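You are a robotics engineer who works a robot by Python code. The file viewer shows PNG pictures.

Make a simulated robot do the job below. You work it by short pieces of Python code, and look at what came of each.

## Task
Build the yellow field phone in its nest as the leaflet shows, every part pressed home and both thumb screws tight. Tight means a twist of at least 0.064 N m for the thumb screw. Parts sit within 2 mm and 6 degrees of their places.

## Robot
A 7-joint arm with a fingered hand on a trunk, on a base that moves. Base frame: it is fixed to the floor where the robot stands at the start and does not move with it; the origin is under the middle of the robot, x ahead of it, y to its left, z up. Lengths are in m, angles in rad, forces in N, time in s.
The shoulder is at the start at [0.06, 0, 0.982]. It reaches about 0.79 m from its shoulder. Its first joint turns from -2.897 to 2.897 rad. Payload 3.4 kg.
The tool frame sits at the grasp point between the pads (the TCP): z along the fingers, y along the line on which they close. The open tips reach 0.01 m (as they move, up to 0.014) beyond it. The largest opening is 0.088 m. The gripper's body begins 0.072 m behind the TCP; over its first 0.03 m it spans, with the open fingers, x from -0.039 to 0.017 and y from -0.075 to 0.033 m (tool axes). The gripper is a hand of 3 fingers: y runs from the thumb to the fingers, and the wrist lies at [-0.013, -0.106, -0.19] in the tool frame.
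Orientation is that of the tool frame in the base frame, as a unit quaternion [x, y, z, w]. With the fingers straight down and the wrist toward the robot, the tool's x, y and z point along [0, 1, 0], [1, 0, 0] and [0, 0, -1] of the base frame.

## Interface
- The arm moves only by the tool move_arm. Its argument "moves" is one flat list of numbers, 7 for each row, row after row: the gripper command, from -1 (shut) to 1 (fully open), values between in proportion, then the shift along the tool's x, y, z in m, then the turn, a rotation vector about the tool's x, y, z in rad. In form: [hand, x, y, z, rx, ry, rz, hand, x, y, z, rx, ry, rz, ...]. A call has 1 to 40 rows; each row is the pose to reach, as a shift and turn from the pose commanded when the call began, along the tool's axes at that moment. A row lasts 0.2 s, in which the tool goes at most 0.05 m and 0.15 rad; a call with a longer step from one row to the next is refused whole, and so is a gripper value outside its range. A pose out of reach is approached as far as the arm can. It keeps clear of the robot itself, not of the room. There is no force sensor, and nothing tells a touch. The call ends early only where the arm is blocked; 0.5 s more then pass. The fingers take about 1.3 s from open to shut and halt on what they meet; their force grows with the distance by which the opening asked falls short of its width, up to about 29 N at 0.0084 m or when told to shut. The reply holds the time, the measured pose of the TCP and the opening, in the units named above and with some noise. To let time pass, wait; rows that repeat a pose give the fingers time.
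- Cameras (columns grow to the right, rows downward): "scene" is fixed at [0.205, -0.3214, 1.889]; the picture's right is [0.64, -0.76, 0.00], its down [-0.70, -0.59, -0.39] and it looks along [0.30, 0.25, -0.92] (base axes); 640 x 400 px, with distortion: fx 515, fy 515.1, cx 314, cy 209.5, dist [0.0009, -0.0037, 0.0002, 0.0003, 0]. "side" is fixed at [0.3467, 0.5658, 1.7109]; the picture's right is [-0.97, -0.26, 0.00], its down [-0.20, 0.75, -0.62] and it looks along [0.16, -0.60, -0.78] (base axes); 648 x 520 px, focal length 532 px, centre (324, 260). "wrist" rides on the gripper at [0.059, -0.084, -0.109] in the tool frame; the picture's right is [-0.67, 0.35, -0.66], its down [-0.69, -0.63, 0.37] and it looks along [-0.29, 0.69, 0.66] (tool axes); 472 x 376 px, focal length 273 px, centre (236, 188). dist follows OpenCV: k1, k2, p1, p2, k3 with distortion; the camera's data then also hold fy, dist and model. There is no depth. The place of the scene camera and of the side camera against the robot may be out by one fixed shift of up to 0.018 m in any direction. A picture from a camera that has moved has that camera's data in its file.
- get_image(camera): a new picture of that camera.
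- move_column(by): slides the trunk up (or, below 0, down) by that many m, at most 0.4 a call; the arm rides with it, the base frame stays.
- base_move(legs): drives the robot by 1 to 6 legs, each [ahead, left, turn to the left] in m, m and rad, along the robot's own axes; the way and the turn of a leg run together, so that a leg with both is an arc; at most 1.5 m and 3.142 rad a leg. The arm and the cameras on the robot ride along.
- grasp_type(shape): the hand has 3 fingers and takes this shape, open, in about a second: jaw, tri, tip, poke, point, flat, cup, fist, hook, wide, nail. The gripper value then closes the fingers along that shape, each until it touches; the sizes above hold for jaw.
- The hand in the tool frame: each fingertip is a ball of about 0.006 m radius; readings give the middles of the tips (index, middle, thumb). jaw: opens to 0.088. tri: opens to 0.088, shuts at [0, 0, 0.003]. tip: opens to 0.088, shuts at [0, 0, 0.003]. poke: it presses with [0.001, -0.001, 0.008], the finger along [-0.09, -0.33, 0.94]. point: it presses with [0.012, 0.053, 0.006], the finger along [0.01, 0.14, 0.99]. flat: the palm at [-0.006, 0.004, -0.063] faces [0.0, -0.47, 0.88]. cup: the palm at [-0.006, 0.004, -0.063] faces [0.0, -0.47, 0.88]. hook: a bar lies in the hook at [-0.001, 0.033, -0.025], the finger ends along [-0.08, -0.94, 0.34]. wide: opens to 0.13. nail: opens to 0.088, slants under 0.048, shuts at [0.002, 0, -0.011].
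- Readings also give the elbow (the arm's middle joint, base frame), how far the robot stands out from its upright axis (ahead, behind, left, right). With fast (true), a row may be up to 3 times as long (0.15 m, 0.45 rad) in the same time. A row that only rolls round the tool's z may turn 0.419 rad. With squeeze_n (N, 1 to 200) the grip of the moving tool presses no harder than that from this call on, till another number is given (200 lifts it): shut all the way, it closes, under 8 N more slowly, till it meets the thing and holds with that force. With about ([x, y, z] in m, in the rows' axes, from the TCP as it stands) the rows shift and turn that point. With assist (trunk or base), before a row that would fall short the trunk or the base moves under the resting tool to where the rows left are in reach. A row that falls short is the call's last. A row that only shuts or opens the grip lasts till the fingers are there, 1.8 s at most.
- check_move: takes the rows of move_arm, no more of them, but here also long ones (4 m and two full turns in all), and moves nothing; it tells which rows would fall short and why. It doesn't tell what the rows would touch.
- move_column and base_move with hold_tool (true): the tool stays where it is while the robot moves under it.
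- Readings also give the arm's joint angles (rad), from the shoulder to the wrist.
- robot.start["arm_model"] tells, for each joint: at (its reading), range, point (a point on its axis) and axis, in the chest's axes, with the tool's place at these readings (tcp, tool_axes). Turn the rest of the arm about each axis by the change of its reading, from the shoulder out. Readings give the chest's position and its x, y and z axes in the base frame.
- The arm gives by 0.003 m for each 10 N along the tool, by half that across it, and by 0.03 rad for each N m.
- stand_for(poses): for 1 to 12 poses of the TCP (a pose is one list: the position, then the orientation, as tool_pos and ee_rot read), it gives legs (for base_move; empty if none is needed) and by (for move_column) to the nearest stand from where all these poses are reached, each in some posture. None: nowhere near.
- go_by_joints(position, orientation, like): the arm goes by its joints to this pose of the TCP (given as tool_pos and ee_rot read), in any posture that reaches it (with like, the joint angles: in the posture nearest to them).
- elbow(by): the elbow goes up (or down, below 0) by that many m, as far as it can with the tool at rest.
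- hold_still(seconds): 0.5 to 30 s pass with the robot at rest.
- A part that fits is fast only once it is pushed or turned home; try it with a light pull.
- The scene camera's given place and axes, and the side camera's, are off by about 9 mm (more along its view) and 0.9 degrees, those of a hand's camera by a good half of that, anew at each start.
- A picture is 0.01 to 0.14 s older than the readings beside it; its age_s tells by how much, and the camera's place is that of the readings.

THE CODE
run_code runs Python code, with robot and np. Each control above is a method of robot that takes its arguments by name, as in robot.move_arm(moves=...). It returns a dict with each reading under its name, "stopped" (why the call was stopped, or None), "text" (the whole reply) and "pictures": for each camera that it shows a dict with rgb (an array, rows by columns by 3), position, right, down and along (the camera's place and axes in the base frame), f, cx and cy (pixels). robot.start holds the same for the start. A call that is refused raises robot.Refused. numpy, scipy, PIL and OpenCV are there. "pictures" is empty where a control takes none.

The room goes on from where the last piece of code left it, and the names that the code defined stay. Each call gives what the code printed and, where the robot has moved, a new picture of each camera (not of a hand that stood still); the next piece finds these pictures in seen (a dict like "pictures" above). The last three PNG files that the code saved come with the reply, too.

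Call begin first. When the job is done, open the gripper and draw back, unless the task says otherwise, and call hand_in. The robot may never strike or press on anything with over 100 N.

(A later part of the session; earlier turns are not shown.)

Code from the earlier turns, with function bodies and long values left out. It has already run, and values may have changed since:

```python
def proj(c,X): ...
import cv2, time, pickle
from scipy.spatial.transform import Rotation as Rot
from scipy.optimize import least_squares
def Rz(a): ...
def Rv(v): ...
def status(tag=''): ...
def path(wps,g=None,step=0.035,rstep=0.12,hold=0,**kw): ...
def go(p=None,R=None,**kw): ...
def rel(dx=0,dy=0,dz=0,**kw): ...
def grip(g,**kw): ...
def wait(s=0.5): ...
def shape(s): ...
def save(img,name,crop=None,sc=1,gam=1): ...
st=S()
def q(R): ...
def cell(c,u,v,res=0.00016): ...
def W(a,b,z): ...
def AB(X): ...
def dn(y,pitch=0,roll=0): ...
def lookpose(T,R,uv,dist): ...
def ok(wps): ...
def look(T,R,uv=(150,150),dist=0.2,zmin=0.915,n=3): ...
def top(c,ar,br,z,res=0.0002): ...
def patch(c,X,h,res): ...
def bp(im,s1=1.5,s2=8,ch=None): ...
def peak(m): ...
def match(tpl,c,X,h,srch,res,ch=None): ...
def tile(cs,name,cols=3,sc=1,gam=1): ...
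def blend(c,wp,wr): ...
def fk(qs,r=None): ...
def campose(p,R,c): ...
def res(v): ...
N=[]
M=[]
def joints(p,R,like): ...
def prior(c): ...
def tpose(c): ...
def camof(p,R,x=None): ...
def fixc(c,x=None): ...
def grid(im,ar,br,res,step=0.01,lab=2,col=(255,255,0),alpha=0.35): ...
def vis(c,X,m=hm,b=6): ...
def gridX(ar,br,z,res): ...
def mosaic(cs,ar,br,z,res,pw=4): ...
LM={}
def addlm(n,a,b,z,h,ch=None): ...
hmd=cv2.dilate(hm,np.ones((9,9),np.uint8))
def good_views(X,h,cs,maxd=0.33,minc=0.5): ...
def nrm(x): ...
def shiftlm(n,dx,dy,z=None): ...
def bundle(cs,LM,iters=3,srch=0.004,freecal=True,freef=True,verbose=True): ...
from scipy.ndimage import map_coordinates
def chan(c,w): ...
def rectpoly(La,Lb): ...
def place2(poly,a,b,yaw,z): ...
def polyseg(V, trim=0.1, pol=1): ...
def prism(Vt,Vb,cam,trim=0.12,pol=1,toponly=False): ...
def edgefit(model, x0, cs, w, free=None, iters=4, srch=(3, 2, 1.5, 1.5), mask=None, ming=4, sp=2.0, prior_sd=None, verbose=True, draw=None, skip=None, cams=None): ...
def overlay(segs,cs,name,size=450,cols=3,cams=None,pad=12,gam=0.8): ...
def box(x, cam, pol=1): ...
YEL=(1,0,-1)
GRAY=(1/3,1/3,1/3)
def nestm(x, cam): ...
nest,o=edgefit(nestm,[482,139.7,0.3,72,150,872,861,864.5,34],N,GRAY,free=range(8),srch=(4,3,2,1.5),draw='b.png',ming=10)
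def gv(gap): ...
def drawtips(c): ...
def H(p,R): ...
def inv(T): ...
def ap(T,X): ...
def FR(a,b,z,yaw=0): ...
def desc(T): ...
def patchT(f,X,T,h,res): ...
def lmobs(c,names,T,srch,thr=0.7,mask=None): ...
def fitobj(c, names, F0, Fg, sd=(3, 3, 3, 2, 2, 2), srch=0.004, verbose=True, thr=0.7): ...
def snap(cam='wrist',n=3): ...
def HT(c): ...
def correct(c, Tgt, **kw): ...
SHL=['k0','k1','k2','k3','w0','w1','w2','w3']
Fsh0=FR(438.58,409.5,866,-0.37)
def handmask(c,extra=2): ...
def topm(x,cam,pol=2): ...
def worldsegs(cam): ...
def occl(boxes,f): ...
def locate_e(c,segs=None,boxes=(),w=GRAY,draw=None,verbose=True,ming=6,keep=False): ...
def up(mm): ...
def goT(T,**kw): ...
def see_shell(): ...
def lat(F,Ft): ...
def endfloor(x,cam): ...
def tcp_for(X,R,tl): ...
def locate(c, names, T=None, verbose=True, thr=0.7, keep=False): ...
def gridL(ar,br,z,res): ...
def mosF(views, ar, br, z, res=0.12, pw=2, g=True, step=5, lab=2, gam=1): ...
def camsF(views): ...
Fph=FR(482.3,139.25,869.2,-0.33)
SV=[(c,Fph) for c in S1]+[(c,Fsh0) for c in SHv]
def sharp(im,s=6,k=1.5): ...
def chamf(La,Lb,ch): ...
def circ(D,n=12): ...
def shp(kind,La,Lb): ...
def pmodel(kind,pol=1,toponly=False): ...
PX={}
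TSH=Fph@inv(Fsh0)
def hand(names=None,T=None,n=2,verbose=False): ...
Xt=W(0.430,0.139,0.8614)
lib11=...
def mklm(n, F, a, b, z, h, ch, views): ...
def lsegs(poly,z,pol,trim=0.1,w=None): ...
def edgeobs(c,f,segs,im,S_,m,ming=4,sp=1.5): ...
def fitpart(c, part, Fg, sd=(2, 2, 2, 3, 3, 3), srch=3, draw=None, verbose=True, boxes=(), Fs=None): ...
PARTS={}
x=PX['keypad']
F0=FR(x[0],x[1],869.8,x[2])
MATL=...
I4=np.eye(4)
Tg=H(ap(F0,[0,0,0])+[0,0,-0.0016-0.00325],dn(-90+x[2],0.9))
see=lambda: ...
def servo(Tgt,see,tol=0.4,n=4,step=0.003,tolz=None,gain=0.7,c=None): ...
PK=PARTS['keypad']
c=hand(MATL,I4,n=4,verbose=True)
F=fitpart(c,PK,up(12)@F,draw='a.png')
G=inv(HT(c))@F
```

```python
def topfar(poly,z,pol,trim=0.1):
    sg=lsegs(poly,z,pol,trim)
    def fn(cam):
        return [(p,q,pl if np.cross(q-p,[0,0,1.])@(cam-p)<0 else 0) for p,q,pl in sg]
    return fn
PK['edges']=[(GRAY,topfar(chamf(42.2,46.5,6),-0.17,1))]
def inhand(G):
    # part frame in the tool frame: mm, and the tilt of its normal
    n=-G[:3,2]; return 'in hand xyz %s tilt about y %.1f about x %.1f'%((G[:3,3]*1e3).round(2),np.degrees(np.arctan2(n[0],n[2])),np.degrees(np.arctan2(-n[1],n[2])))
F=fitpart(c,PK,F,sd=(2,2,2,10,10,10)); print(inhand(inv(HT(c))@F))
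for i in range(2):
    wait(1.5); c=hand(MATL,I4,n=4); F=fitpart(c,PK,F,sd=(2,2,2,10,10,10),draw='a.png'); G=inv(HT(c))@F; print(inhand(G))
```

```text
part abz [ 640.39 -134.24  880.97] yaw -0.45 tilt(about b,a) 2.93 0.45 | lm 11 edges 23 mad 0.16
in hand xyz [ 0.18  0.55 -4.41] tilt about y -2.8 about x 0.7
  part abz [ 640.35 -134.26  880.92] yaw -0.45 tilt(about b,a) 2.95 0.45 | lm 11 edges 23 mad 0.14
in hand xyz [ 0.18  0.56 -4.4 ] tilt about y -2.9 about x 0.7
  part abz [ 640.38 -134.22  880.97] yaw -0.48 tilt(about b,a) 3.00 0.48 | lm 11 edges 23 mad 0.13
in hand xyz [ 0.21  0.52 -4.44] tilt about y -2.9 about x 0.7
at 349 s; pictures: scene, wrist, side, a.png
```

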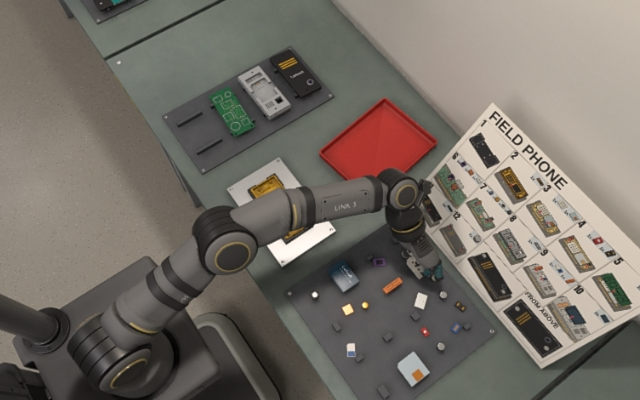

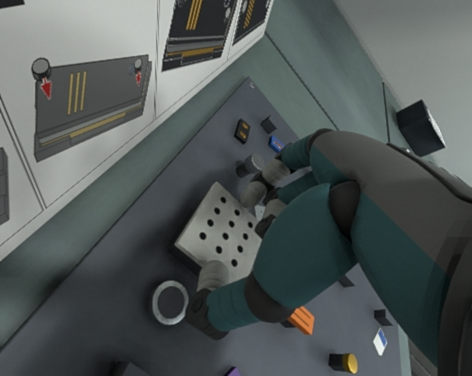

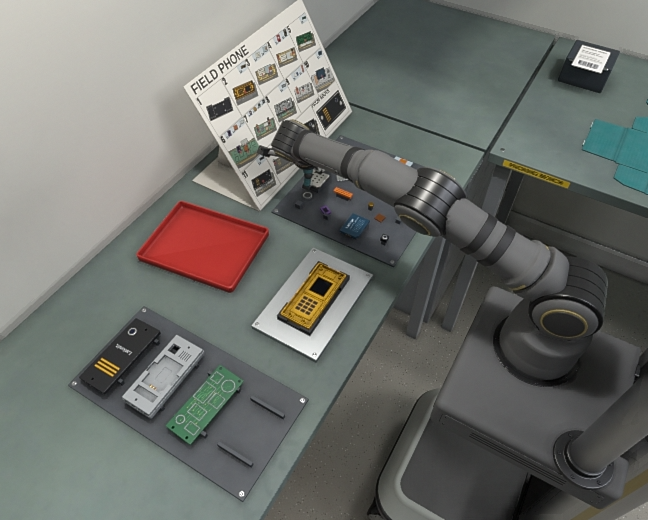

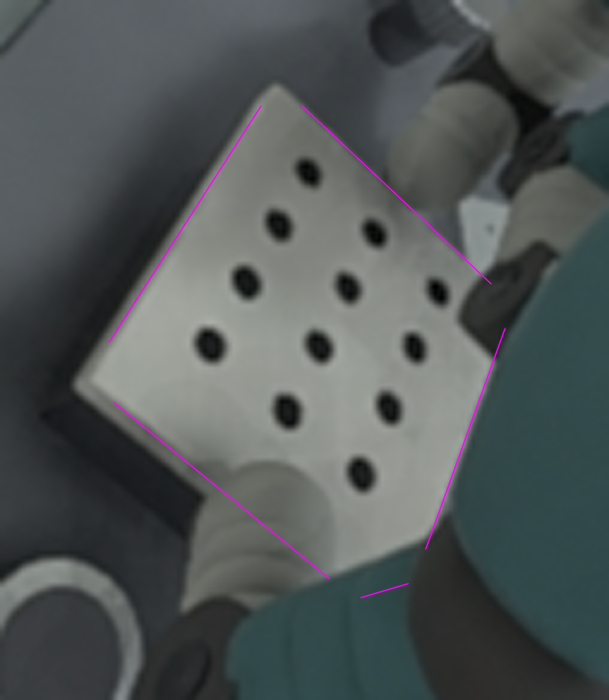

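```python
def shelledges(cam):
    P_=rectpoly(61.72,139.6); out=[]
    for k,((p,q,_),(p2,q2,_)) in enumerate(zip(lsegs(P_,9.84,1,0.06),lsegs(P_,1.14,1,0.24))):
        if np.cross(q-p,[0,0,1.])@(cam-p)<0: out.append((p,q,1))
        elif k in(1,3): out.append((p2,q2,1))
    return out
xw,_=edgefit(lambda x,cam:topm(x,cam,-1),[0,-24.8,0,33,37.4,2.7],[c for c,F in SV],YEL,cams=camsF(SV),mask=hmd)
WIN=polyseg(np.c_[rectpoly(xw[3],xw[4])+xw[:2],np.full(4,xw[5])]/1e3,0.06,-1)
PH=dict(F0=Fsh0,lms=SHL[:4],edges=[(YEL,shelledges),(YEL,WIN)],ming=10)
lib12=r'''
def phone(c,boxes=(),draw=None,verbose=True):
    c.pop('P',None); p0,R0_=tpose(c)
    F=fitpart(c,PH,Fph,sd=(0.8,0.8,0.8,0.04,0.04,0.12),boxes=boxes,verbose=False,draw=draw,srch=2.5)
    T=Fph@inv(F)@H(p0,R0_); c['P'],c['Rt']=T[:3,3],T[:3,:3]
    if verbose: print('  hand',(AB(c['P'])*1000).round(2),'vs cmd',(AB(c['P']-c['cp'])*1000).round(2),'vs read',(AB(c['P']-p0)*1000).round(1),'q',np.round(st.fq,2))
def L(a,b,z,yaw=0): return H(np.array([a,b,z])/1e3,Rz(yaw))
def seeheld(part,G,Ft,n=3,draw=None,sd=(0.5,0.5,0.5,3,3,3),pdraw=None):
    wait(0.5); c=snap(n=n); La,Lb,t=part['size']
    phone(c,boxes=[(HT(c)@G,La,Lb,-t,0)],draw=pdraw)
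    dr=None
    if draw: dr=(draw,[(ap(Ft,p),ap(Ft,q),0,(0,255,255)) for p,q,_ in lsegs(part.get('poly',rectpoly(La,Lb)),-t+1.3,1,0)])
    F=fitpart(c,part,HT(c)@G,sd=sd,verbose=False,draw=dr,srch=2)
    e=lat(F,Ft); eb=(inv(Ft)@F@np.array([0,0,-t/1e3,1]))[:2]*1e3; e[:2]=eb
    print('  off ab h',e[:3].round(2),'tilt',e[3:5].round(1),'yaw',e[5].round(2),'|',inhand(inv(HT(c))@F),np.round(st.fq,2))
    return c,F,e
'''
open('lib12.py','w').write(lib12); exec(lib12)
PK['size']=(42,46,3.6); PK['poly']=chamf(42,46,6)
Ft=Fph@L(0,27.95,6.3)
rel(dz=0.045,step=0.01)
Tg=up(12)@Ft@inv(G)
path([(Tg[:3,3]+[0,0,0.035],Tg[:3,:3])],step=0.02); goT(Tg,step=0.01); print(st.last['joint angles'])
c,F,e=seeheld(PK,G,Ft,draw='a.png',pdraw='b.png',sd=(1,1,1,5,5,5))
```

```text
[  0.04 -24.91  -0.01  33.29  37.23   2.52] n 1232 mad 0.1 inl 0.97
[-0.972, 0.653, -0.525, 1.59, -0.291, 1.278, 2.208]
  hand [482.44 167.77 882.  ] vs cmd [-0.04  0.11 -1.05] vs read [-0.8  0.5 -0.4] q [  0.   122.     0.18]
  off ab h [-0.07  0.23 10.84] tilt [0.  5.1] yaw -0.16 | in hand xyz [ 0.47  0.39 -4.32] tilt about y -7.7 about x 0.7 [11.   18.    0.17]
at 356 s; pictures: scene, wrist, side, b.png, a.png
```

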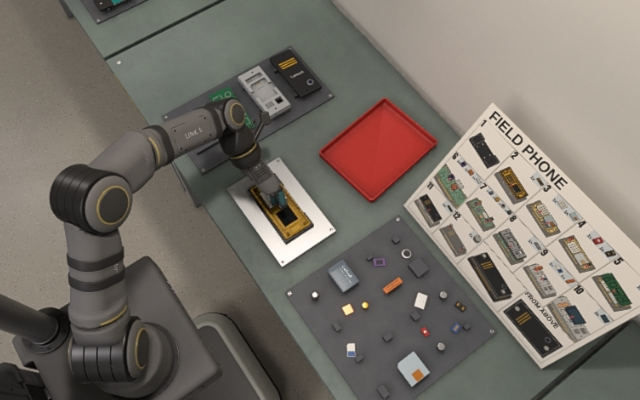

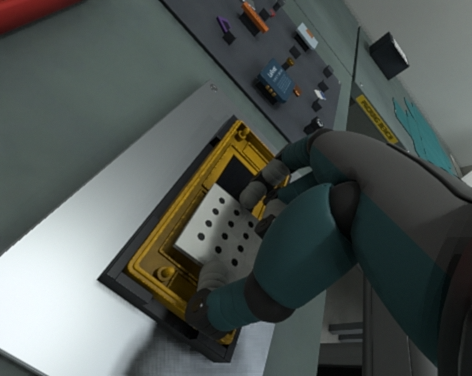

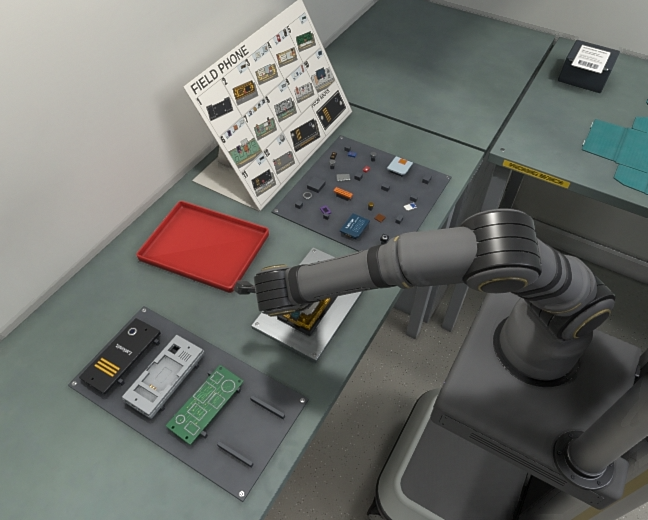

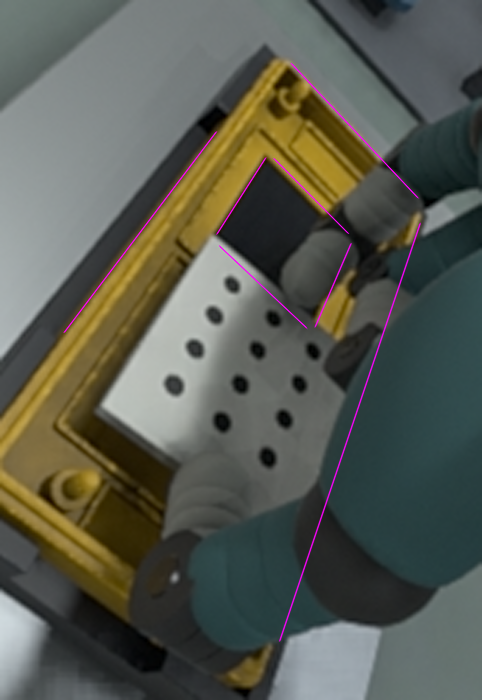

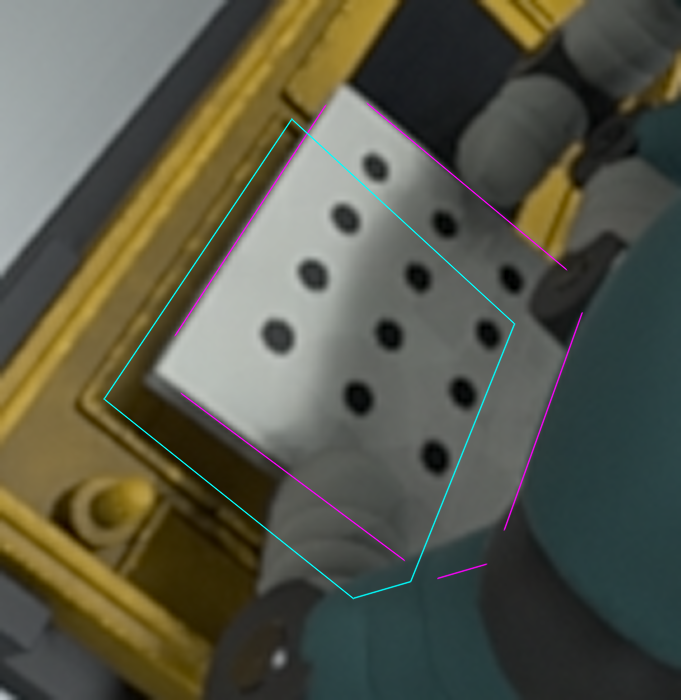

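```python
lib13=r'''
def seeheld(part,G,Ft,n=3,draw=None,sd=(0.5,0.5,0.5,3,3,3),pdraw=None):
    wait(0.5); c=snap(n=n); La,Lb,t=part['size']
    phone(c,boxes=[(HT(c)@G,La,Lb,-t,0)],draw=pdraw,verbose=False); q=st.fq
    dr=None
    if draw: dr=(draw,[(ap(Ft,p),ap(Ft,q_),0,(0,255,255)) for p,q_,_ in lsegs(part.get('poly',rectpoly(La,Lb)),part.get('drawz',0),1,0)])
    F=fitpart(c,part,HT(c)@G,sd=sd,verbose=False,draw=dr,srch=2)
    e=lat(F,Ft); eb=(inv(Ft)@F@np.array([0,0,-t/2e3,1]))[:2]*1e3; e[:2]=eb
    print('  ab h',e[:3].round(2),'tilt',e[3:5].round(1),'yaw',e[5].round(2),'|',inhand(inv(HT(c))@F),np.round(st.fq,2),'| hand-cmd',(AB(c['P']-c['cp'])*1000).round(1),'hand-read',(AB(c['P']-prior(c)[0])*1000).round(1),np.round(q,2))
    return c,F,e
def nudge(c,F,e,Ft,h,gain=0.8,step=0.002,yaw=True,dz=None):
    d=Ft[:3,:3]@np.array([-gain*e[0],-gain*e[1],(h-e[2]) if dz is None else dz])/1e3
    R=c['cR']; p=c['cp']+d
    if yaw and abs(e[5])>0.3:
        Q=Rz(-e[5]); R=Q@R; p=p+(Q-np.eye(3))@(c['P']-F[:3,3])
    return go(p,R,step=step)
def align(part,Ft,h,state,tol=0.25,n=6,tolyaw=0.7,off=(0,0),tolh=0.7,**kw):
    c,F,e=state
    for i in range(n):
        e2=e.copy(); e2[:2]-=off
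        if np.abs(e2[:2]).max()<tol and abs(e[2]-h)<tolh and abs(e[5])<tolyaw: break
        nudge(c,F,e2,Ft,h,gain=0.8 if np.abs(e2[:2]).max()<1.5 else 1); c,F,e=seeheld(part,inv(HT(c))@F,Ft,**kw)
    return c,F,e
'''
open('lib13.py','w').write(lib13); exec(lib13)
c,F,e=seeheld(PK,inv(HT(c))@F,Ft)
c,F,e=align(PK,Ft,4,(c,F,e),draw='a.png')
```

```text
ab h [ 0.16  0.75 11.12] tilt [0.  5.1] yaw -0.14 | in hand xyz [ 0.47  0.39 -4.32] tilt about y -7.8 about x 0.7 [11.   18.    0.17] | hand-cmd [ 0.   0.6 -0.8] hand-read [-0.7  1.  -0.2] [  0.   110.     0.13]
  ab h [-0.13 -0.47  3.79] tilt [0.1 5.3] yaw -0.12 | in hand xyz [ 0.46  0.41 -4.3 ] tilt about y -7.9 about x 0.8 [11.  19.   0.1] | hand-cmd [-0.1  0.  -1. ] hand-read [ 0.5 -0.  -0.5] [  0.  131.    0.2]
  ab h [-0.12 -0.36  3.84] tilt [0.1 5.3] yaw -0.12 | in hand xyz [ 0.46  0.4  -4.3 ] tilt about y -7.9 about x 0.8 [11.   19.    0.09] | hand-cmd [-0.2 -0.2 -1.1] hand-read [ 0.5  0.1 -0.4] [  0.   131.     0.22]
  ab h [-0.11 -0.33  3.85] tilt [0.1 5.3] yaw -0.14 | in hand xyz [ 0.47  0.39 -4.31] tilt about y -7.9 about x 0.8 [11.   19.    0.09] | hand-cmd [-0.3 -0.5 -1.3] hand-read [ 0.5  0.1 -0.4] [  0.   131.     0.17]
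  ab h [-0.11 -0.37  3.83] tilt [0.1 5.3] yaw -0.14 | in hand xyz [ 0.46  0.41 -4.29] tilt about y -7.9 about x 0.8 [11.   19.    0.09] | hand-cmd [-0.4 -0.8 -1.4] hand-read [ 0.5  0.1 -0.4] [  0.   130.     0.15]
  ab h [-0.04 -0.69  3.12] tilt [0.1 5.3] yaw -0.12 | in hand xyz [ 0.45  0.42 -4.27] tilt about y -8.0 about x 0.8 [11.   16.    0.06] | hand-cmd [-0.4 -1.4 -2.3] hand-read [ 1.2 -0.9 -2.2] [  0.   139.     0.24]
  ab h [0.98 1.4  5.66] tilt [0.1 5.3] yaw -0.18 | in hand xyz [ 0.44  0.44 -4.25] tilt about y -8.0 about x 0.8 [11.   16.    0.03] | hand-cmd [ 0.6  0.1 -0.6] hand-read [ 0.8  0.4 -0.1] [  0.   139.     0.17]
at 363 s; pictures: scene, wrist, side, a.png
```

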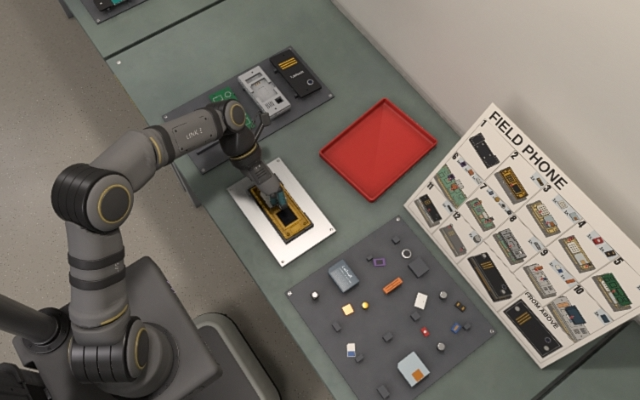

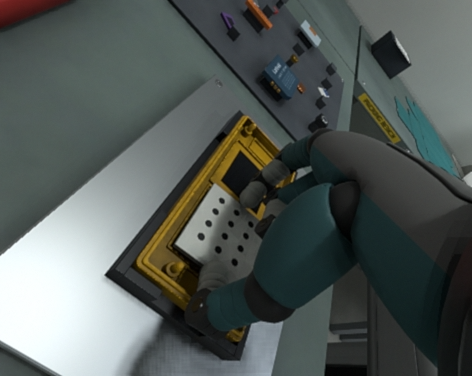

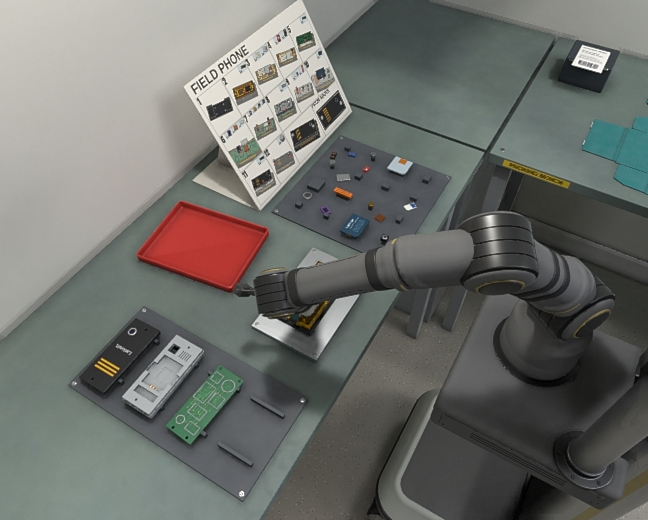

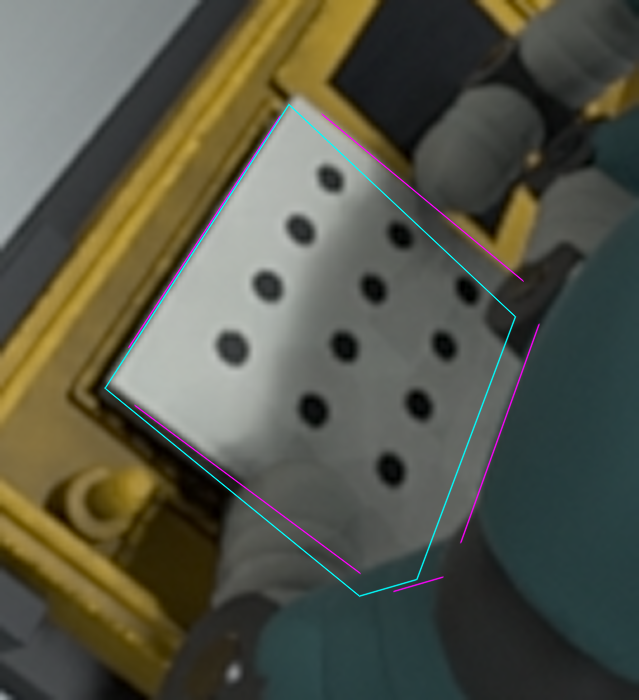

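```python
def platem(x,cam): # a,b,yaw,La,Lb,ztop,inset near,zbot
    out=[]
    Vt=place2(rectpoly(x[3],x[4]),*x[:3],x[5]); Vn=place2(rectpoly(x[3]-2*x[6],x[4]-2*x[6]),*x[:3],x[5])
    for (p,q,_),(p2,q2,_) in zip(polyseg(Vt,0.04),polyseg(Vn,0.04)):
        n=np.cross(q-p,[0,0,1.]); n/=np.linalg.norm(n); s_=n@(cam-p)/(cam[2]-p[2])
        out.append((p,q,1) if s_<-0.15 else (p2,q2,1 if s_>0.15 else 0))
    return out
def peredge(model,x,cs,w=GRAY,ming=6,boxes=()):
    for c in cs:
        f=fixc(c); sg=model(x,f['position']); im=cv2.GaussianBlur(chan(c,w),(0,0),0.6)
        ob=edgeobs(c,f,sg,im,2,c.get('mask',hmd)|occl(boxes,f),ming); s_=''
        for k in range(len(sg)):
            e=[(u-proj(f,sg[k][0]+(sg[k][1]-sg[k][0])*t))@nn for kk,t,u,nn in ob if kk==k]
            p,q,_=sg[k]; n=np.cross(q-p,[0,0,1.]); n/=np.linalg.norm(n); sl=n@(f['position']-p)/(f['position'][2]-p[2])
            if len(e)>5: s_+=' | %d s%.1f n%d %.2f±%.2f'%(k,sl,len(e),np.median(e),np.std(e))
        print(c['id'],s_)
plate2,o=edgefit(platem,[482,139.1,-0.33,139.5,219.5,861.2,0.3],N,GRAY,ming=6)
peredge(platem,plate2,N)
```

```text
[482.   139.13  -0.31 138.75 218.38 861.07  -0.61] n 2231 mad 0.18 inl 0.9
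50  | 0 s-0.7 n61 -0.01±0.08 | 1 s0.3 n175 0.01±0.17 | 2 s-0.6 n43 0.14±0.09 | 3 s-1.1 n127 0.12±0.08
51  | 0 s-0.6 n28 0.26±0.06 | 1 s-0.2 n153 -0.24±0.35 | 2 s-0.5 n58 -0.41±0.07 | 3 s-0.5 n136 0.06±0.10
52  | 0 s-0.7 n55 0.04±0.08 | 2 s-0.4 n143 0.05±0.33 | 3 s-0.4 n112 0.26±0.27
53  | 0 s-0.9 n104 -0.22±0.05 | 1 s-0.5 n141 0.36±0.07 | 2 s-0.2 n52 0.77±0.83 | 3 s-0.3 n131 -0.69±0.41
54  | 0 s-0.8 n51 -0.30±0.09 | 1 s-0.6 n175 0.14±0.21
55  | 0 s-1.3 n107 -0.07±0.07 | 3 s-0.7 n117 -0.13±0.14
56  | 2 s-0.7 n45 -0.11±0.12 | 3 s-0.6 n181 -0.06±0.13
57  | 0 s-0.2 n70 0.24±0.71 | 1 s-0.3 n120 -0.52±0.18 | 2 s-1.0 n101 -0.02±0.12 | 3 s-0.4 n145 -0.03±0.11
58  | 0 s-0.3 n132 -0.16±0.54 | 1 s-0.5 n123 -0.19±0.13 | 2 s-0.8 n116 -0.02±0.10
at 363 s; pictures: none, as the robot has not moved
```

```python
lib14=r'''
def worldsegs(cam):
    out=[]
    for p,q,pol in platem(plate2,cam):
        n=np.cross(q-p,[0,0,1.]); n/=np.linalg.norm(n); s_=n@(cam-p)/(cam[2]-p[2])
        out.append((p,q,pol if (s_<-0.45 or s_>0.25) else 0))
    return out+nestm(nest,cam)
def phone(c,boxes=(),draw=None,verbose=True):
    # hand pose from plate and nest; then the shell's play in the nest; c['Fph'] is the phone frame in this shot
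    locate_e(c,boxes=list(boxes)+[(Fph,62,140,0,st.ph_h)],verbose=False,draw=draw and draw.replace('.png','w.png'))
    c['Fph']=fitpart(c,PH,Fph,sd=(0.6,0.6,0.03,0.01,0.01,0.25),boxes=boxes,verbose=False,draw=draw,srch=2.5)
    if verbose: print('  hand',(AB(c['P'])*1000).round(2),'vs cmd',(AB(c['P']-c['cp'])*1000).round(2),'vs read',(AB(c['P']-prior(c)[0])*1000).round(1),'shell',lat(c['Fph'],Fph)[[0,1,5]].round(2),np.round(st.fq,2))
def seeheld(part,G,Ft,n=3,draw=None,sd=(0.5,0.5,0.5,3,3,3),pdraw=None):
    wait(0.5); c=snap(n=n); La,Lb,t=part['size']
    phone(c,boxes=[(HT(c)@G,La,Lb,-t,0)],draw=pdraw,verbose=False); q=st.fq
    Ft=c['Fph']@inv(Fph)@Ft; dr=None
    if draw: dr=(draw,[(ap(Ft,p),ap(Ft,q_),0,(0,255,255)) for p,q_,_ in lsegs(part.get('poly',rectpoly(La,Lb)),part.get('drawz',0),1,0)])
    F=fitpart(c,part,HT(c)@G,sd=sd,verbose=False,draw=dr,srch=2)
    e=lat(F,Ft); eb=(inv(Ft)@F@np.array([0,0,-t/2e3,1]))[:2]*1e3; e[:2]=eb
    print('  ab h',e[:3].round(2),'tilt',e[3:5].round(1),'yaw',e[5].round(2),'|',(inv(HT(c))@F)[:3,3].round(5)*1e3,np.round(st.fq,2),'| h-cmd',(AB(c['P']-c['cp'])*1000).round(1),'h-read',(AB(c['P']-prior(c)[0])*1000).round(1),'shell',lat(c['Fph'],Fph)[[0,1,5]].round(2))
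    return c,F,e
'''
open('lib14.py','w').write(lib14); exec(lib14); st.ph_h=10
G=inv(HT(c))@F
pb=st.p.copy()
for d in [(0,0),(0,0),(0,-0.3),(0,-0.6),(0,-0.9),(-0.3,-0.9),(-0.6,-0.9),(-0.9,-0.9)]:
    p=pb+W(d[0]/1e3,d[1]/1e3,0)
    path([(p+[0,0,0.004],st.R),(p+[0,0,0.004],st.R),(p,st.R)],step=0.002); print(d,end=''); c,F,e=seeheld(PK,G,Ft,n=2,pdraw='b.png' if d==(-0.9,-0.9) else None)
```

```text
(0, 0)  ab h [0.17 1.67 5.69] tilt [0.1 5.5] yaw -0.15 | [ 0.44  0.45 -4.24] [11.   16.    0.05] | h-cmd [-0.6  0.2 -0.6] h-read [-0.3 -0.3  0. ] shell [-0.36 -0.2   0.06]
(0, 0)  ab h [1.04 1.74 5.97] tilt [0.1 5.5] yaw -0.14 | [ 0.45  0.43 -4.25] [11.   16.    0.03] | h-cmd [ 0.2  0.4 -0.3] h-read [-0.4 -0.  -0.2] shell [-0.4  -0.09  0.05]
(0, -0.3)  ab h [0.56 1.55 6.04] tilt [0.1 5.6] yaw -0.16 | [ 0.44  0.45 -4.22] [11.   17.    0.07] | h-cmd [-0.2  0.5 -0.2] h-read [-0.4  0.  -0.2] shell [-0.37 -0.13  0.08]
(0, -0.6)  ab h [0.51 2.52 5.66] tilt [0.1 5.7] yaw -0.12 | [ 0.43  0.47 -4.2 ] [11.   18.    0.05] | h-cmd [-0.2  0.1 -0.6] h-read [-0.9  0.7 -0.2] shell [-0.37 -1.81  0.03]
(0, -0.9)  ab h [0.88 2.05 6.37] tilt [0.  5.8] yaw -0.13 | [ 0.42  0.47 -4.19] [11.  21.   0.1] | h-cmd [ 0.1 -0.   0.2] h-read [-0.3 -0.3 -0.4] shell [-0.38 -1.76  0.05]
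(-0.3, -0.9)  ab h [0.67 2.   5.51] tilt [0.  5.9] yaw -0.18 | [ 0.41  0.48 -4.16] [11.   20.    0.05] | h-cmd [ 0.2 -0.1 -0.7] h-read [-0.1  0.8  0.4] shell [-0.35 -1.8   0.07]
(-0.6, -0.9)  ab h [0.29 1.46 5.64] tilt [-0.  6.] yaw -0.15 | [ 0.41  0.49 -4.15] [11.   22.    0.12] | h-cmd [ 0.1 -0.7 -0.5] h-read [ 0.7  0.9 -0.1] shell [-0.39 -1.81  0.03]
(-0.9, -0.9)  ab h [-0.3   1.46  5.77] tilt [-0.1  6.1] yaw -0.1 | [ 0.41  0.49 -4.14] [11.   21.    0.15] | h-cmd [-0.1 -0.6 -0.4] h-read [ 0.4  0.4 -0.6] shell [-0.34 -1.8  -0.  ]
at 380 s; pictures: scene, wrist, side, bw.png, b.png
```

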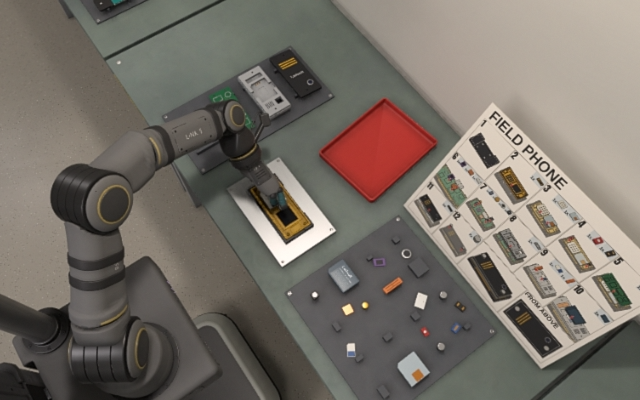

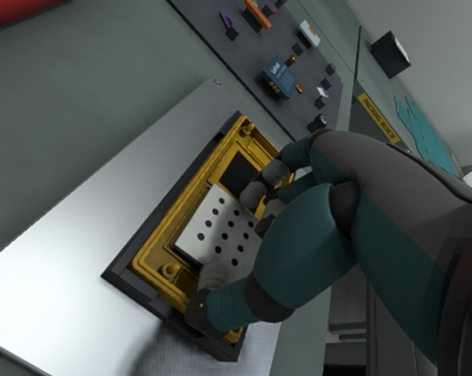

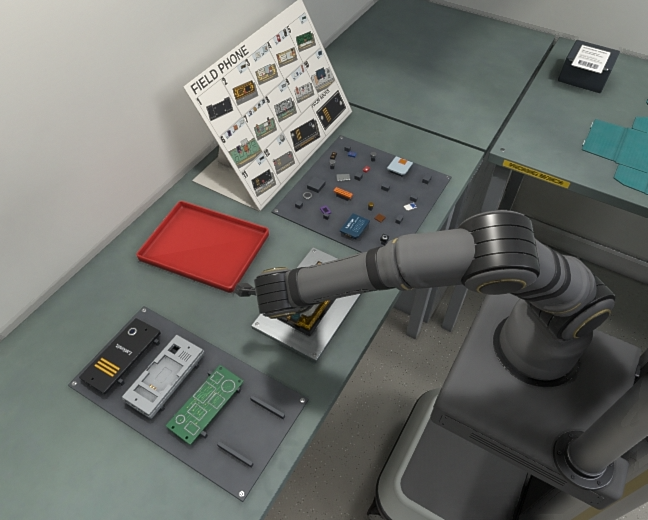

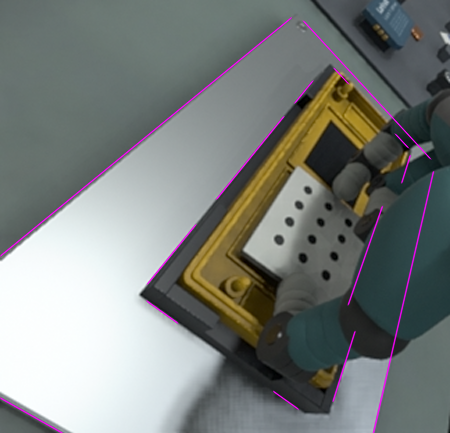

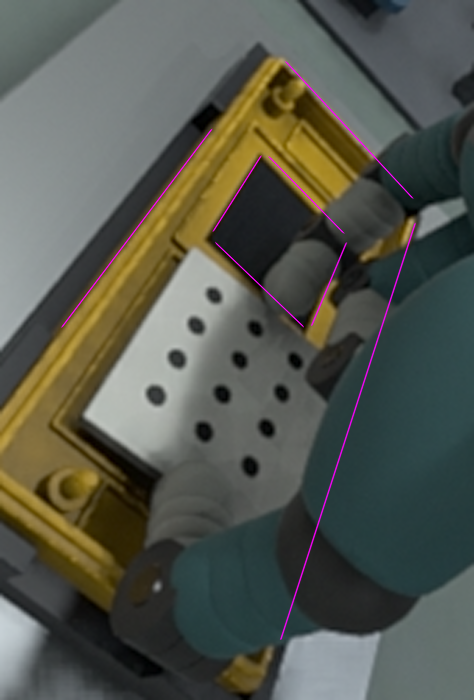

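```python
Fph=Fph@L(-0.35,-0.15,0); Ft=Fph@L(0,27.95,6.3)
def phone(c,boxes=(),draw=None,verbose=True):
    locate_e(c,boxes=list(boxes)+[(Fph,62,140,0,st.ph_h)],verbose=False,draw=draw and draw.replace('.png','w.png'))
    c['Fph']=fitpart(c,PH,Fph,sd=(0.3,0.3,0.03,0.01,0.01,0.15),boxes=boxes,verbose=False,draw=draw,srch=1.25)
    if verbose: print('  hand',(AB(c['P'])*1000).round(2),'vs cmd',(AB(c['P']-c['cp'])*1000).round(2),'vs read',(AB(c['P']-prior(c)[0])*1000).round(1),'shell',lat(c['Fph'],Fph)[[0,1,5]].round(2),np.round(st.fq,2))
c,F,e=seeheld(PK,inv(HT(c))@F,Ft)
nudge(c,F,e,Ft,3.2,gain=0.6); c,F,e=seeheld(PK,inv(HT(c))@F,Ft)
nudge(c,F,e,Ft,1.0,gain=0.6); c,F,e=seeheld(PK,inv(HT(c))@F,Ft,draw='a.png')
```

```text
ab h [-0.3  -0.31  5.79] tilt [-0.1  6.1] yaw -0.1 | [ 0.4   0.51 -4.11] [11.   21.    0.15] | h-cmd [-0.1 -0.6 -0.3] h-read [ 0.4  0.4 -0.6] shell [0.02 0.13 0.01]
  ab h [-0.35  0.27  3.01] tilt [0.  6.1] yaw -0.17 | [ 0.4   0.51 -4.1 ] [11.  17.   0.2] | h-cmd [-0.4 -0.2 -0.5] h-read [-0.1  0.6  0.2] shell [-0.04  0.12  0.06]
  ab h [-0.28 -0.08  2.06] tilt [0.1 6.1] yaw -0.2 | [ 0.42  0.49 -4.13] [11.   19.    0.24] | h-cmd [-0.5 -0.5  0.5] h-read [-0.3  0.6  0.9] shell [-0.05  0.02  0.05]
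at 383 s; pictures: scene, wrist, side, a.png
```

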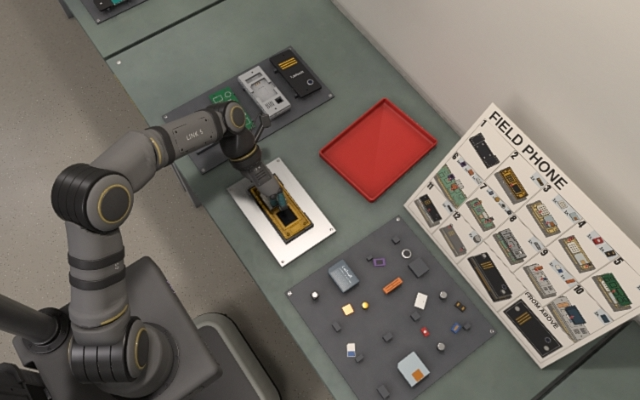

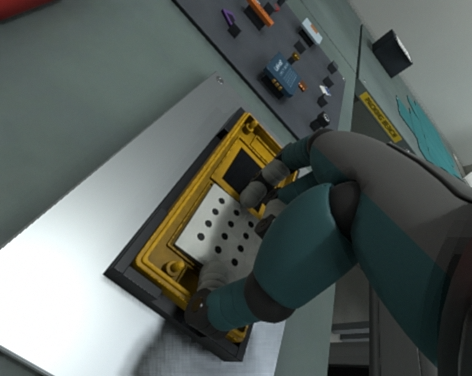

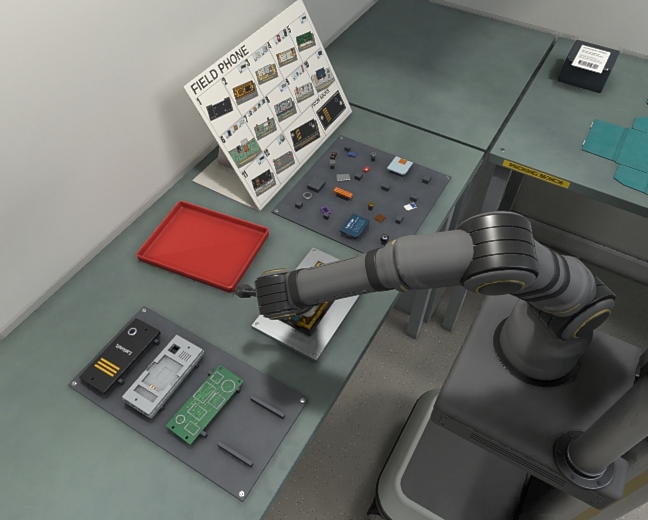

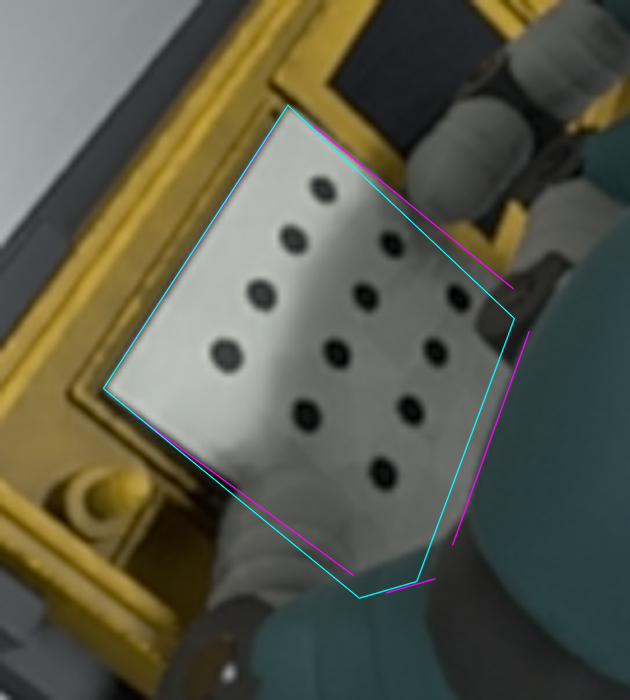

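```python
rel(dz=-0.0015,step=0.001); c,F,e=seeheld(PK,inv(HT(c))@F,Ft,sd=(1,1,1,5,5,5))
if e[2]>0.7:
    rel(dz=-0.0012,step=0.001); c,F,e=seeheld(PK,inv(HT(c))@F,Ft,sd=(1,1,1,5,5,5))
print(st.last['fingertips'])
save(c,'a.png',(150,150,300,320),5,gam=0.8)
```

```text
ab h [-0.21 -0.18  1.66] tilt [1. 6.] yaw -0.13 | [ 0.41  0.79 -4.34] [10.   18.    0.04] | h-cmd [-0.4 -0.   1.4] h-read [-0.2  0.4  0.4] shell [-0.03  0.3   0.04]
  ab h [-0.27 -0.24  1.7 ] tilt [0.9 5.6] yaw -0.14 | [ 0.38  0.92 -4.28] [10.   17.    0.12] | h-cmd [-0.4 -0.   2.7] h-read [0.1 0.4 0.2] shell [-0.01  0.25  0.07]
[[-0.0005, 0.0259, -0.0106], [-0.0075, -0.0023, -0.0435], [0.0003, -0.0272, -0.0121]]
at 385 s; pictures: scene, wrist, side, a.png
```

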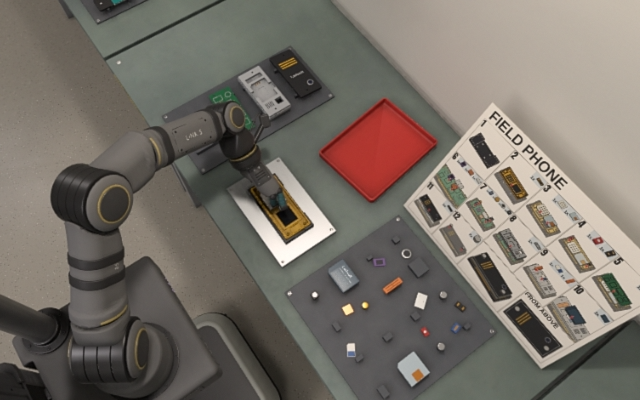

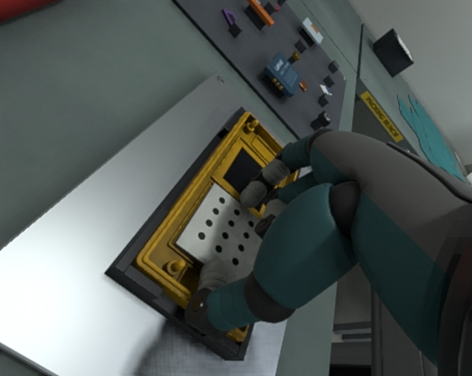

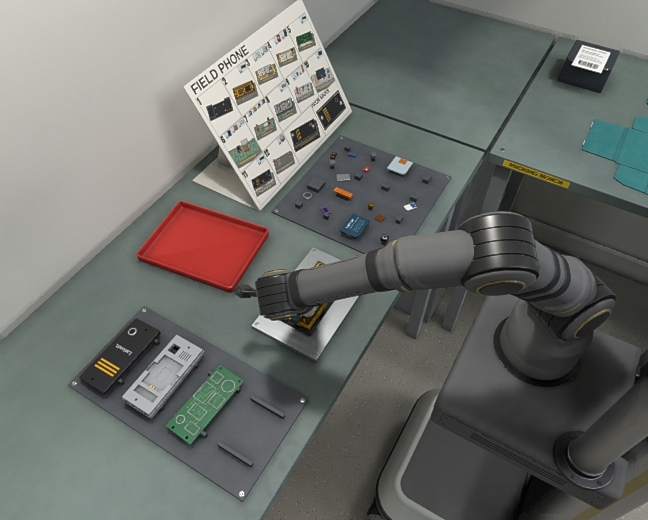

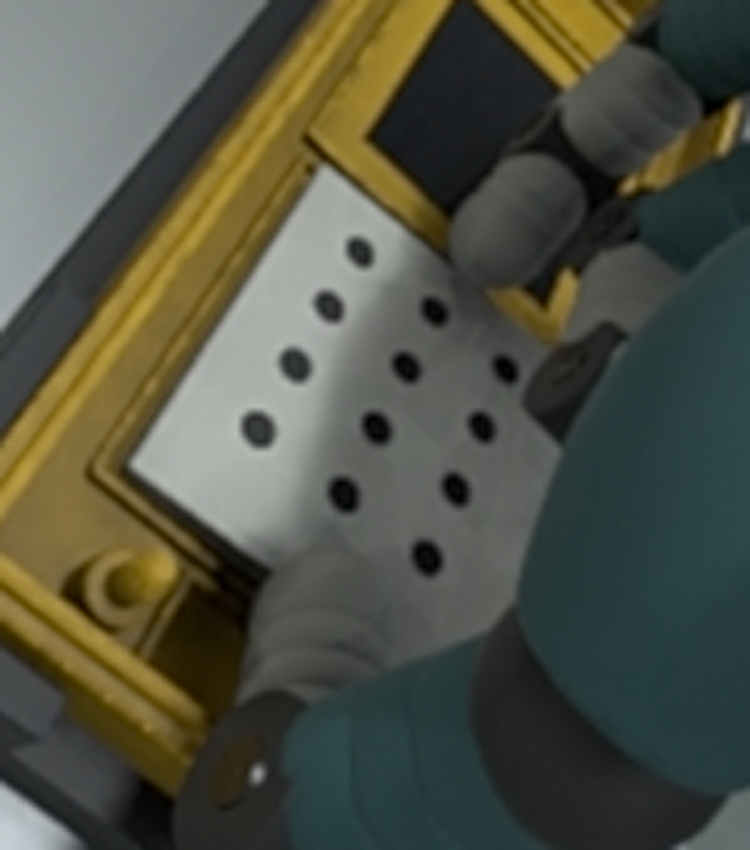

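```python
rel(dz=0.003,step=0.001); c,F,e=seeheld(PK,inv(HT(c))@F,Ft,sd=(1,1,1,5,5,5))
grip(gv(0.045),squeeze_n=200); wait(0.5)
def seepart(part,Ft,Fg=None,n=3,draw=None,sd=(2,2,2,5,5,5),srch=3):
    wait(0.5); c=snap(n=n); La,Lb,t=part['size']
    phone(c,boxes=[(Ft,La,Lb,-t,0)],verbose=False); Ft=c['Fph']@inv(Fph)@Ft
    dr=(draw,[(ap(Ft,p),ap(Ft,q_),0,(0,255,255)) for p,q_,_ in lsegs(part.get('poly',rectpoly(La,Lb)),0,1,0)]) if draw else None
    F=fitpart(c,part,Ft if Fg is None else Fg,sd=sd,verbose=False,draw=dr,srch=srch); e=lat(F,Ft)
    print('  seat: ab h',e[:3].round(2),'tilt',e[3:5].round(1),'yaw',e[5].round(2),np.round(st.fq,2),'| h-cmd',(AB(c['P']-c['cp'])*1000).round(1),'shell',lat(c['Fph'],Fph)[[0,1,5]].round(2))
    return c,F,e
c,F,e=seepart(PK,Ft)
rel(dz=0.02,step=0.005); c,F,e=seepart(PK,Ft,draw='a.png')
```

```text
ab h [-0.11 -0.77  1.94] tilt [0.4 6.1] yaw -0.02 | [ 0.29  0.95 -4.1 ] [ 9.   16.    0.15] | h-cmd [-0.2 -0.6  0.1] h-read [ 0.  -0.   0.9] shell [-0.01  0.24  0.04]
  seat: ab h [ 0.58 -0.09 -0.9 ] tilt [-0.2  0.1] yaw -0.23 [12.   35.    0.12] | h-cmd [-0.4 -0.4  0.3] shell [-0.23  0.51  0.11]
  seat: ab h [ 0.28 -0.42 -1.35] tilt [-0.3  0.5] yaw -0.26 [11.   55.    0.41] | h-cmd [ 0.6 -0.1 -0.6] shell [0.   0.58 0.1 ]
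at 390 s; pictures: scene, wrist, side, a.png
```

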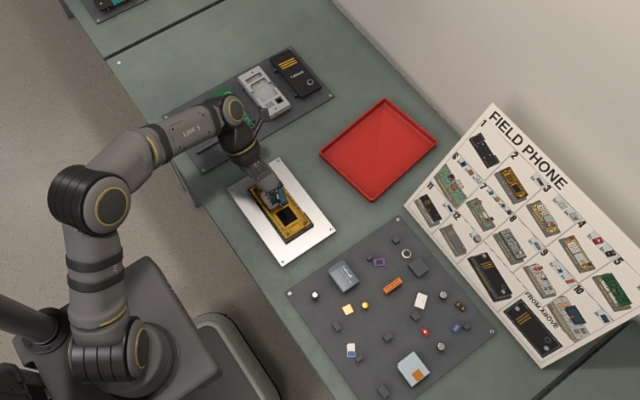

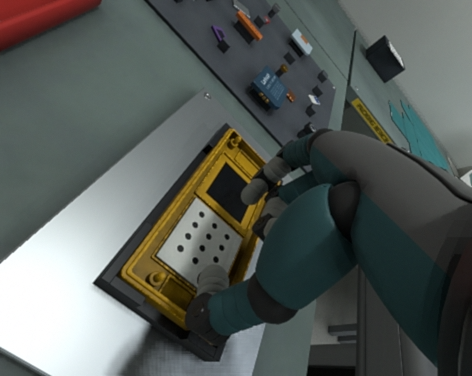

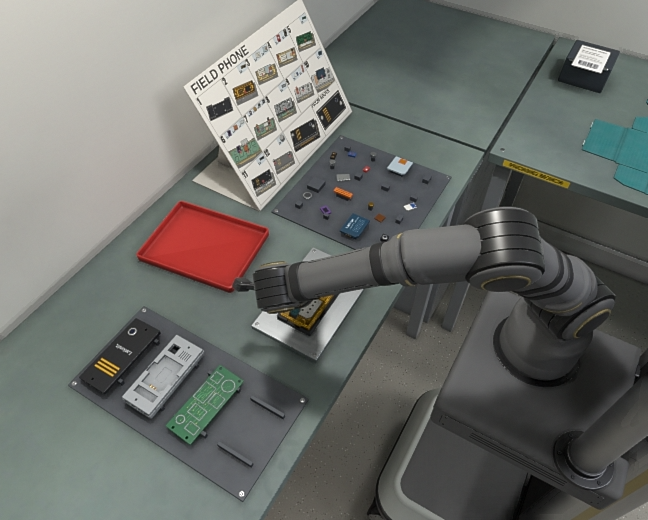

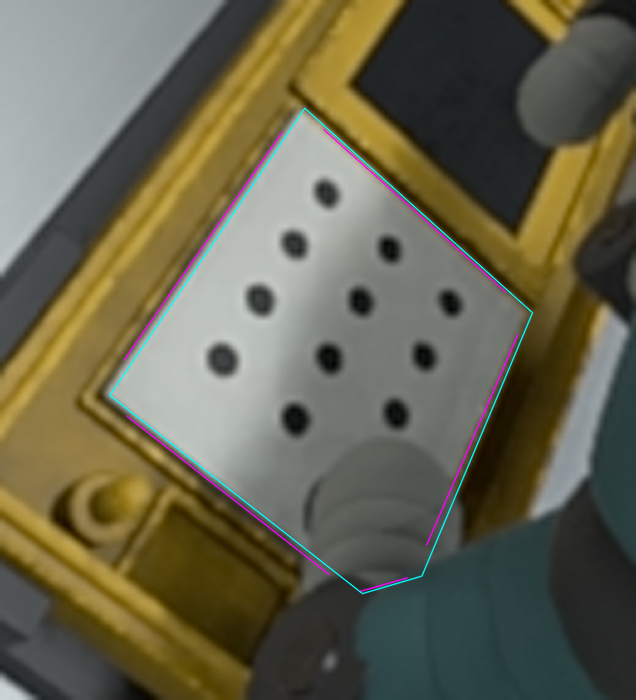

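```python
POKE=np.array([0.0022,0.0,0.0024])
def poke_pose(X,yaw,pitch=0):
    R=dn(yaw,pitch); return H(X+[0,0,0.006]-R@POKE,R)
rel(dz=0.02,step=0.01); shape('poke'); grip(-1); print(st.last['fingertips'])
Ft=Fph@L(0,27.95,5.4)
Tp=poke_pose(Ft[:3,3],0)
goT(up(25)@Tp); goT(up(3)@Tp,step=0.008); c,F,e=seepart(PK,Ft,draw='a.png')
for d in (0.5,1.5,3,4.5,6,8):
    goT(up(-d)@Tp,step=0.001); c,F,e=seepart(PK,Ft,F,n=2)
goT(up(3)@Tp,step=0.003); c,F,e=seepart(PK,Ft,F,draw='b.png')
```

```text
[[0.0018, 0.0014, 0.0016], [-0.007, -0.0031, -0.0389], [0.005, -0.002, -0.0351]]
  seat: ab h [0.57 0.56 0.06] tilt [-0.2  0.2] yaw -0.23 [ 6.   31.    0.19] | h-cmd [-0.1 -1.  -0.4] shell [-0.23 -0.05  0.  ]
  seat: ab h [ 0.68  0.45 -0.31] tilt [-0.   0.2] yaw -0.17 [ 6.   32.    0.15] | h-cmd [-0.1 -1.   1.6] shell [-0.32  0.07 -0.01]
  seat: ab h [ 0.7   0.42 -0.44] tilt [-0.3  0.1] yaw -0.34 [ 6.   31.    0.16] | h-cmd [-0.4 -0.9  2.5] shell [-0.39  0.09  0.05]
  seat: ab h [ 0.59  0.46 -0.35] tilt [-0.1  0.1] yaw -0.16 [ 6.   32.    0.19] | h-cmd [ 0.2 -1.   3.8] shell [-0.4   0.1  -0.02]
  seat: ab h [ 0.62  0.56 -0.3 ] tilt [0.1 0.1] yaw -0.11 [ 6.   31.    0.18] | h-cmd [ 0.3 -1.1  4.6] shell [-0.37  0.07  0.01]
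  seat: ab h [ 0.63  0.6  -0.35] tilt [0.1 0.3] yaw -0.13 [ 6.   29.    0.23] | h-cmd [-0.4 -0.8  6.8] shell [-0.37  0.07  0.  ]
  seat: ab h [ 0.29  0.74 -0.07] tilt [0.1 0.2] yaw -0.08 [ 6.   32.    0.15] | h-cmd [ 1.  -1.1  7.6] shell [-0.83 -0.05  0.02]
  seat: ab h [ 0.93  0.56 -0.15] tilt [-0.1  0.1] yaw -0.05 [ 6.   35.    0.15] | h-cmd [-0.1 -0.9  0.2] shell [-0.73  0.07 -0.02]
at 408 s; pictures: scene, wrist, side, a.png, b.png
```

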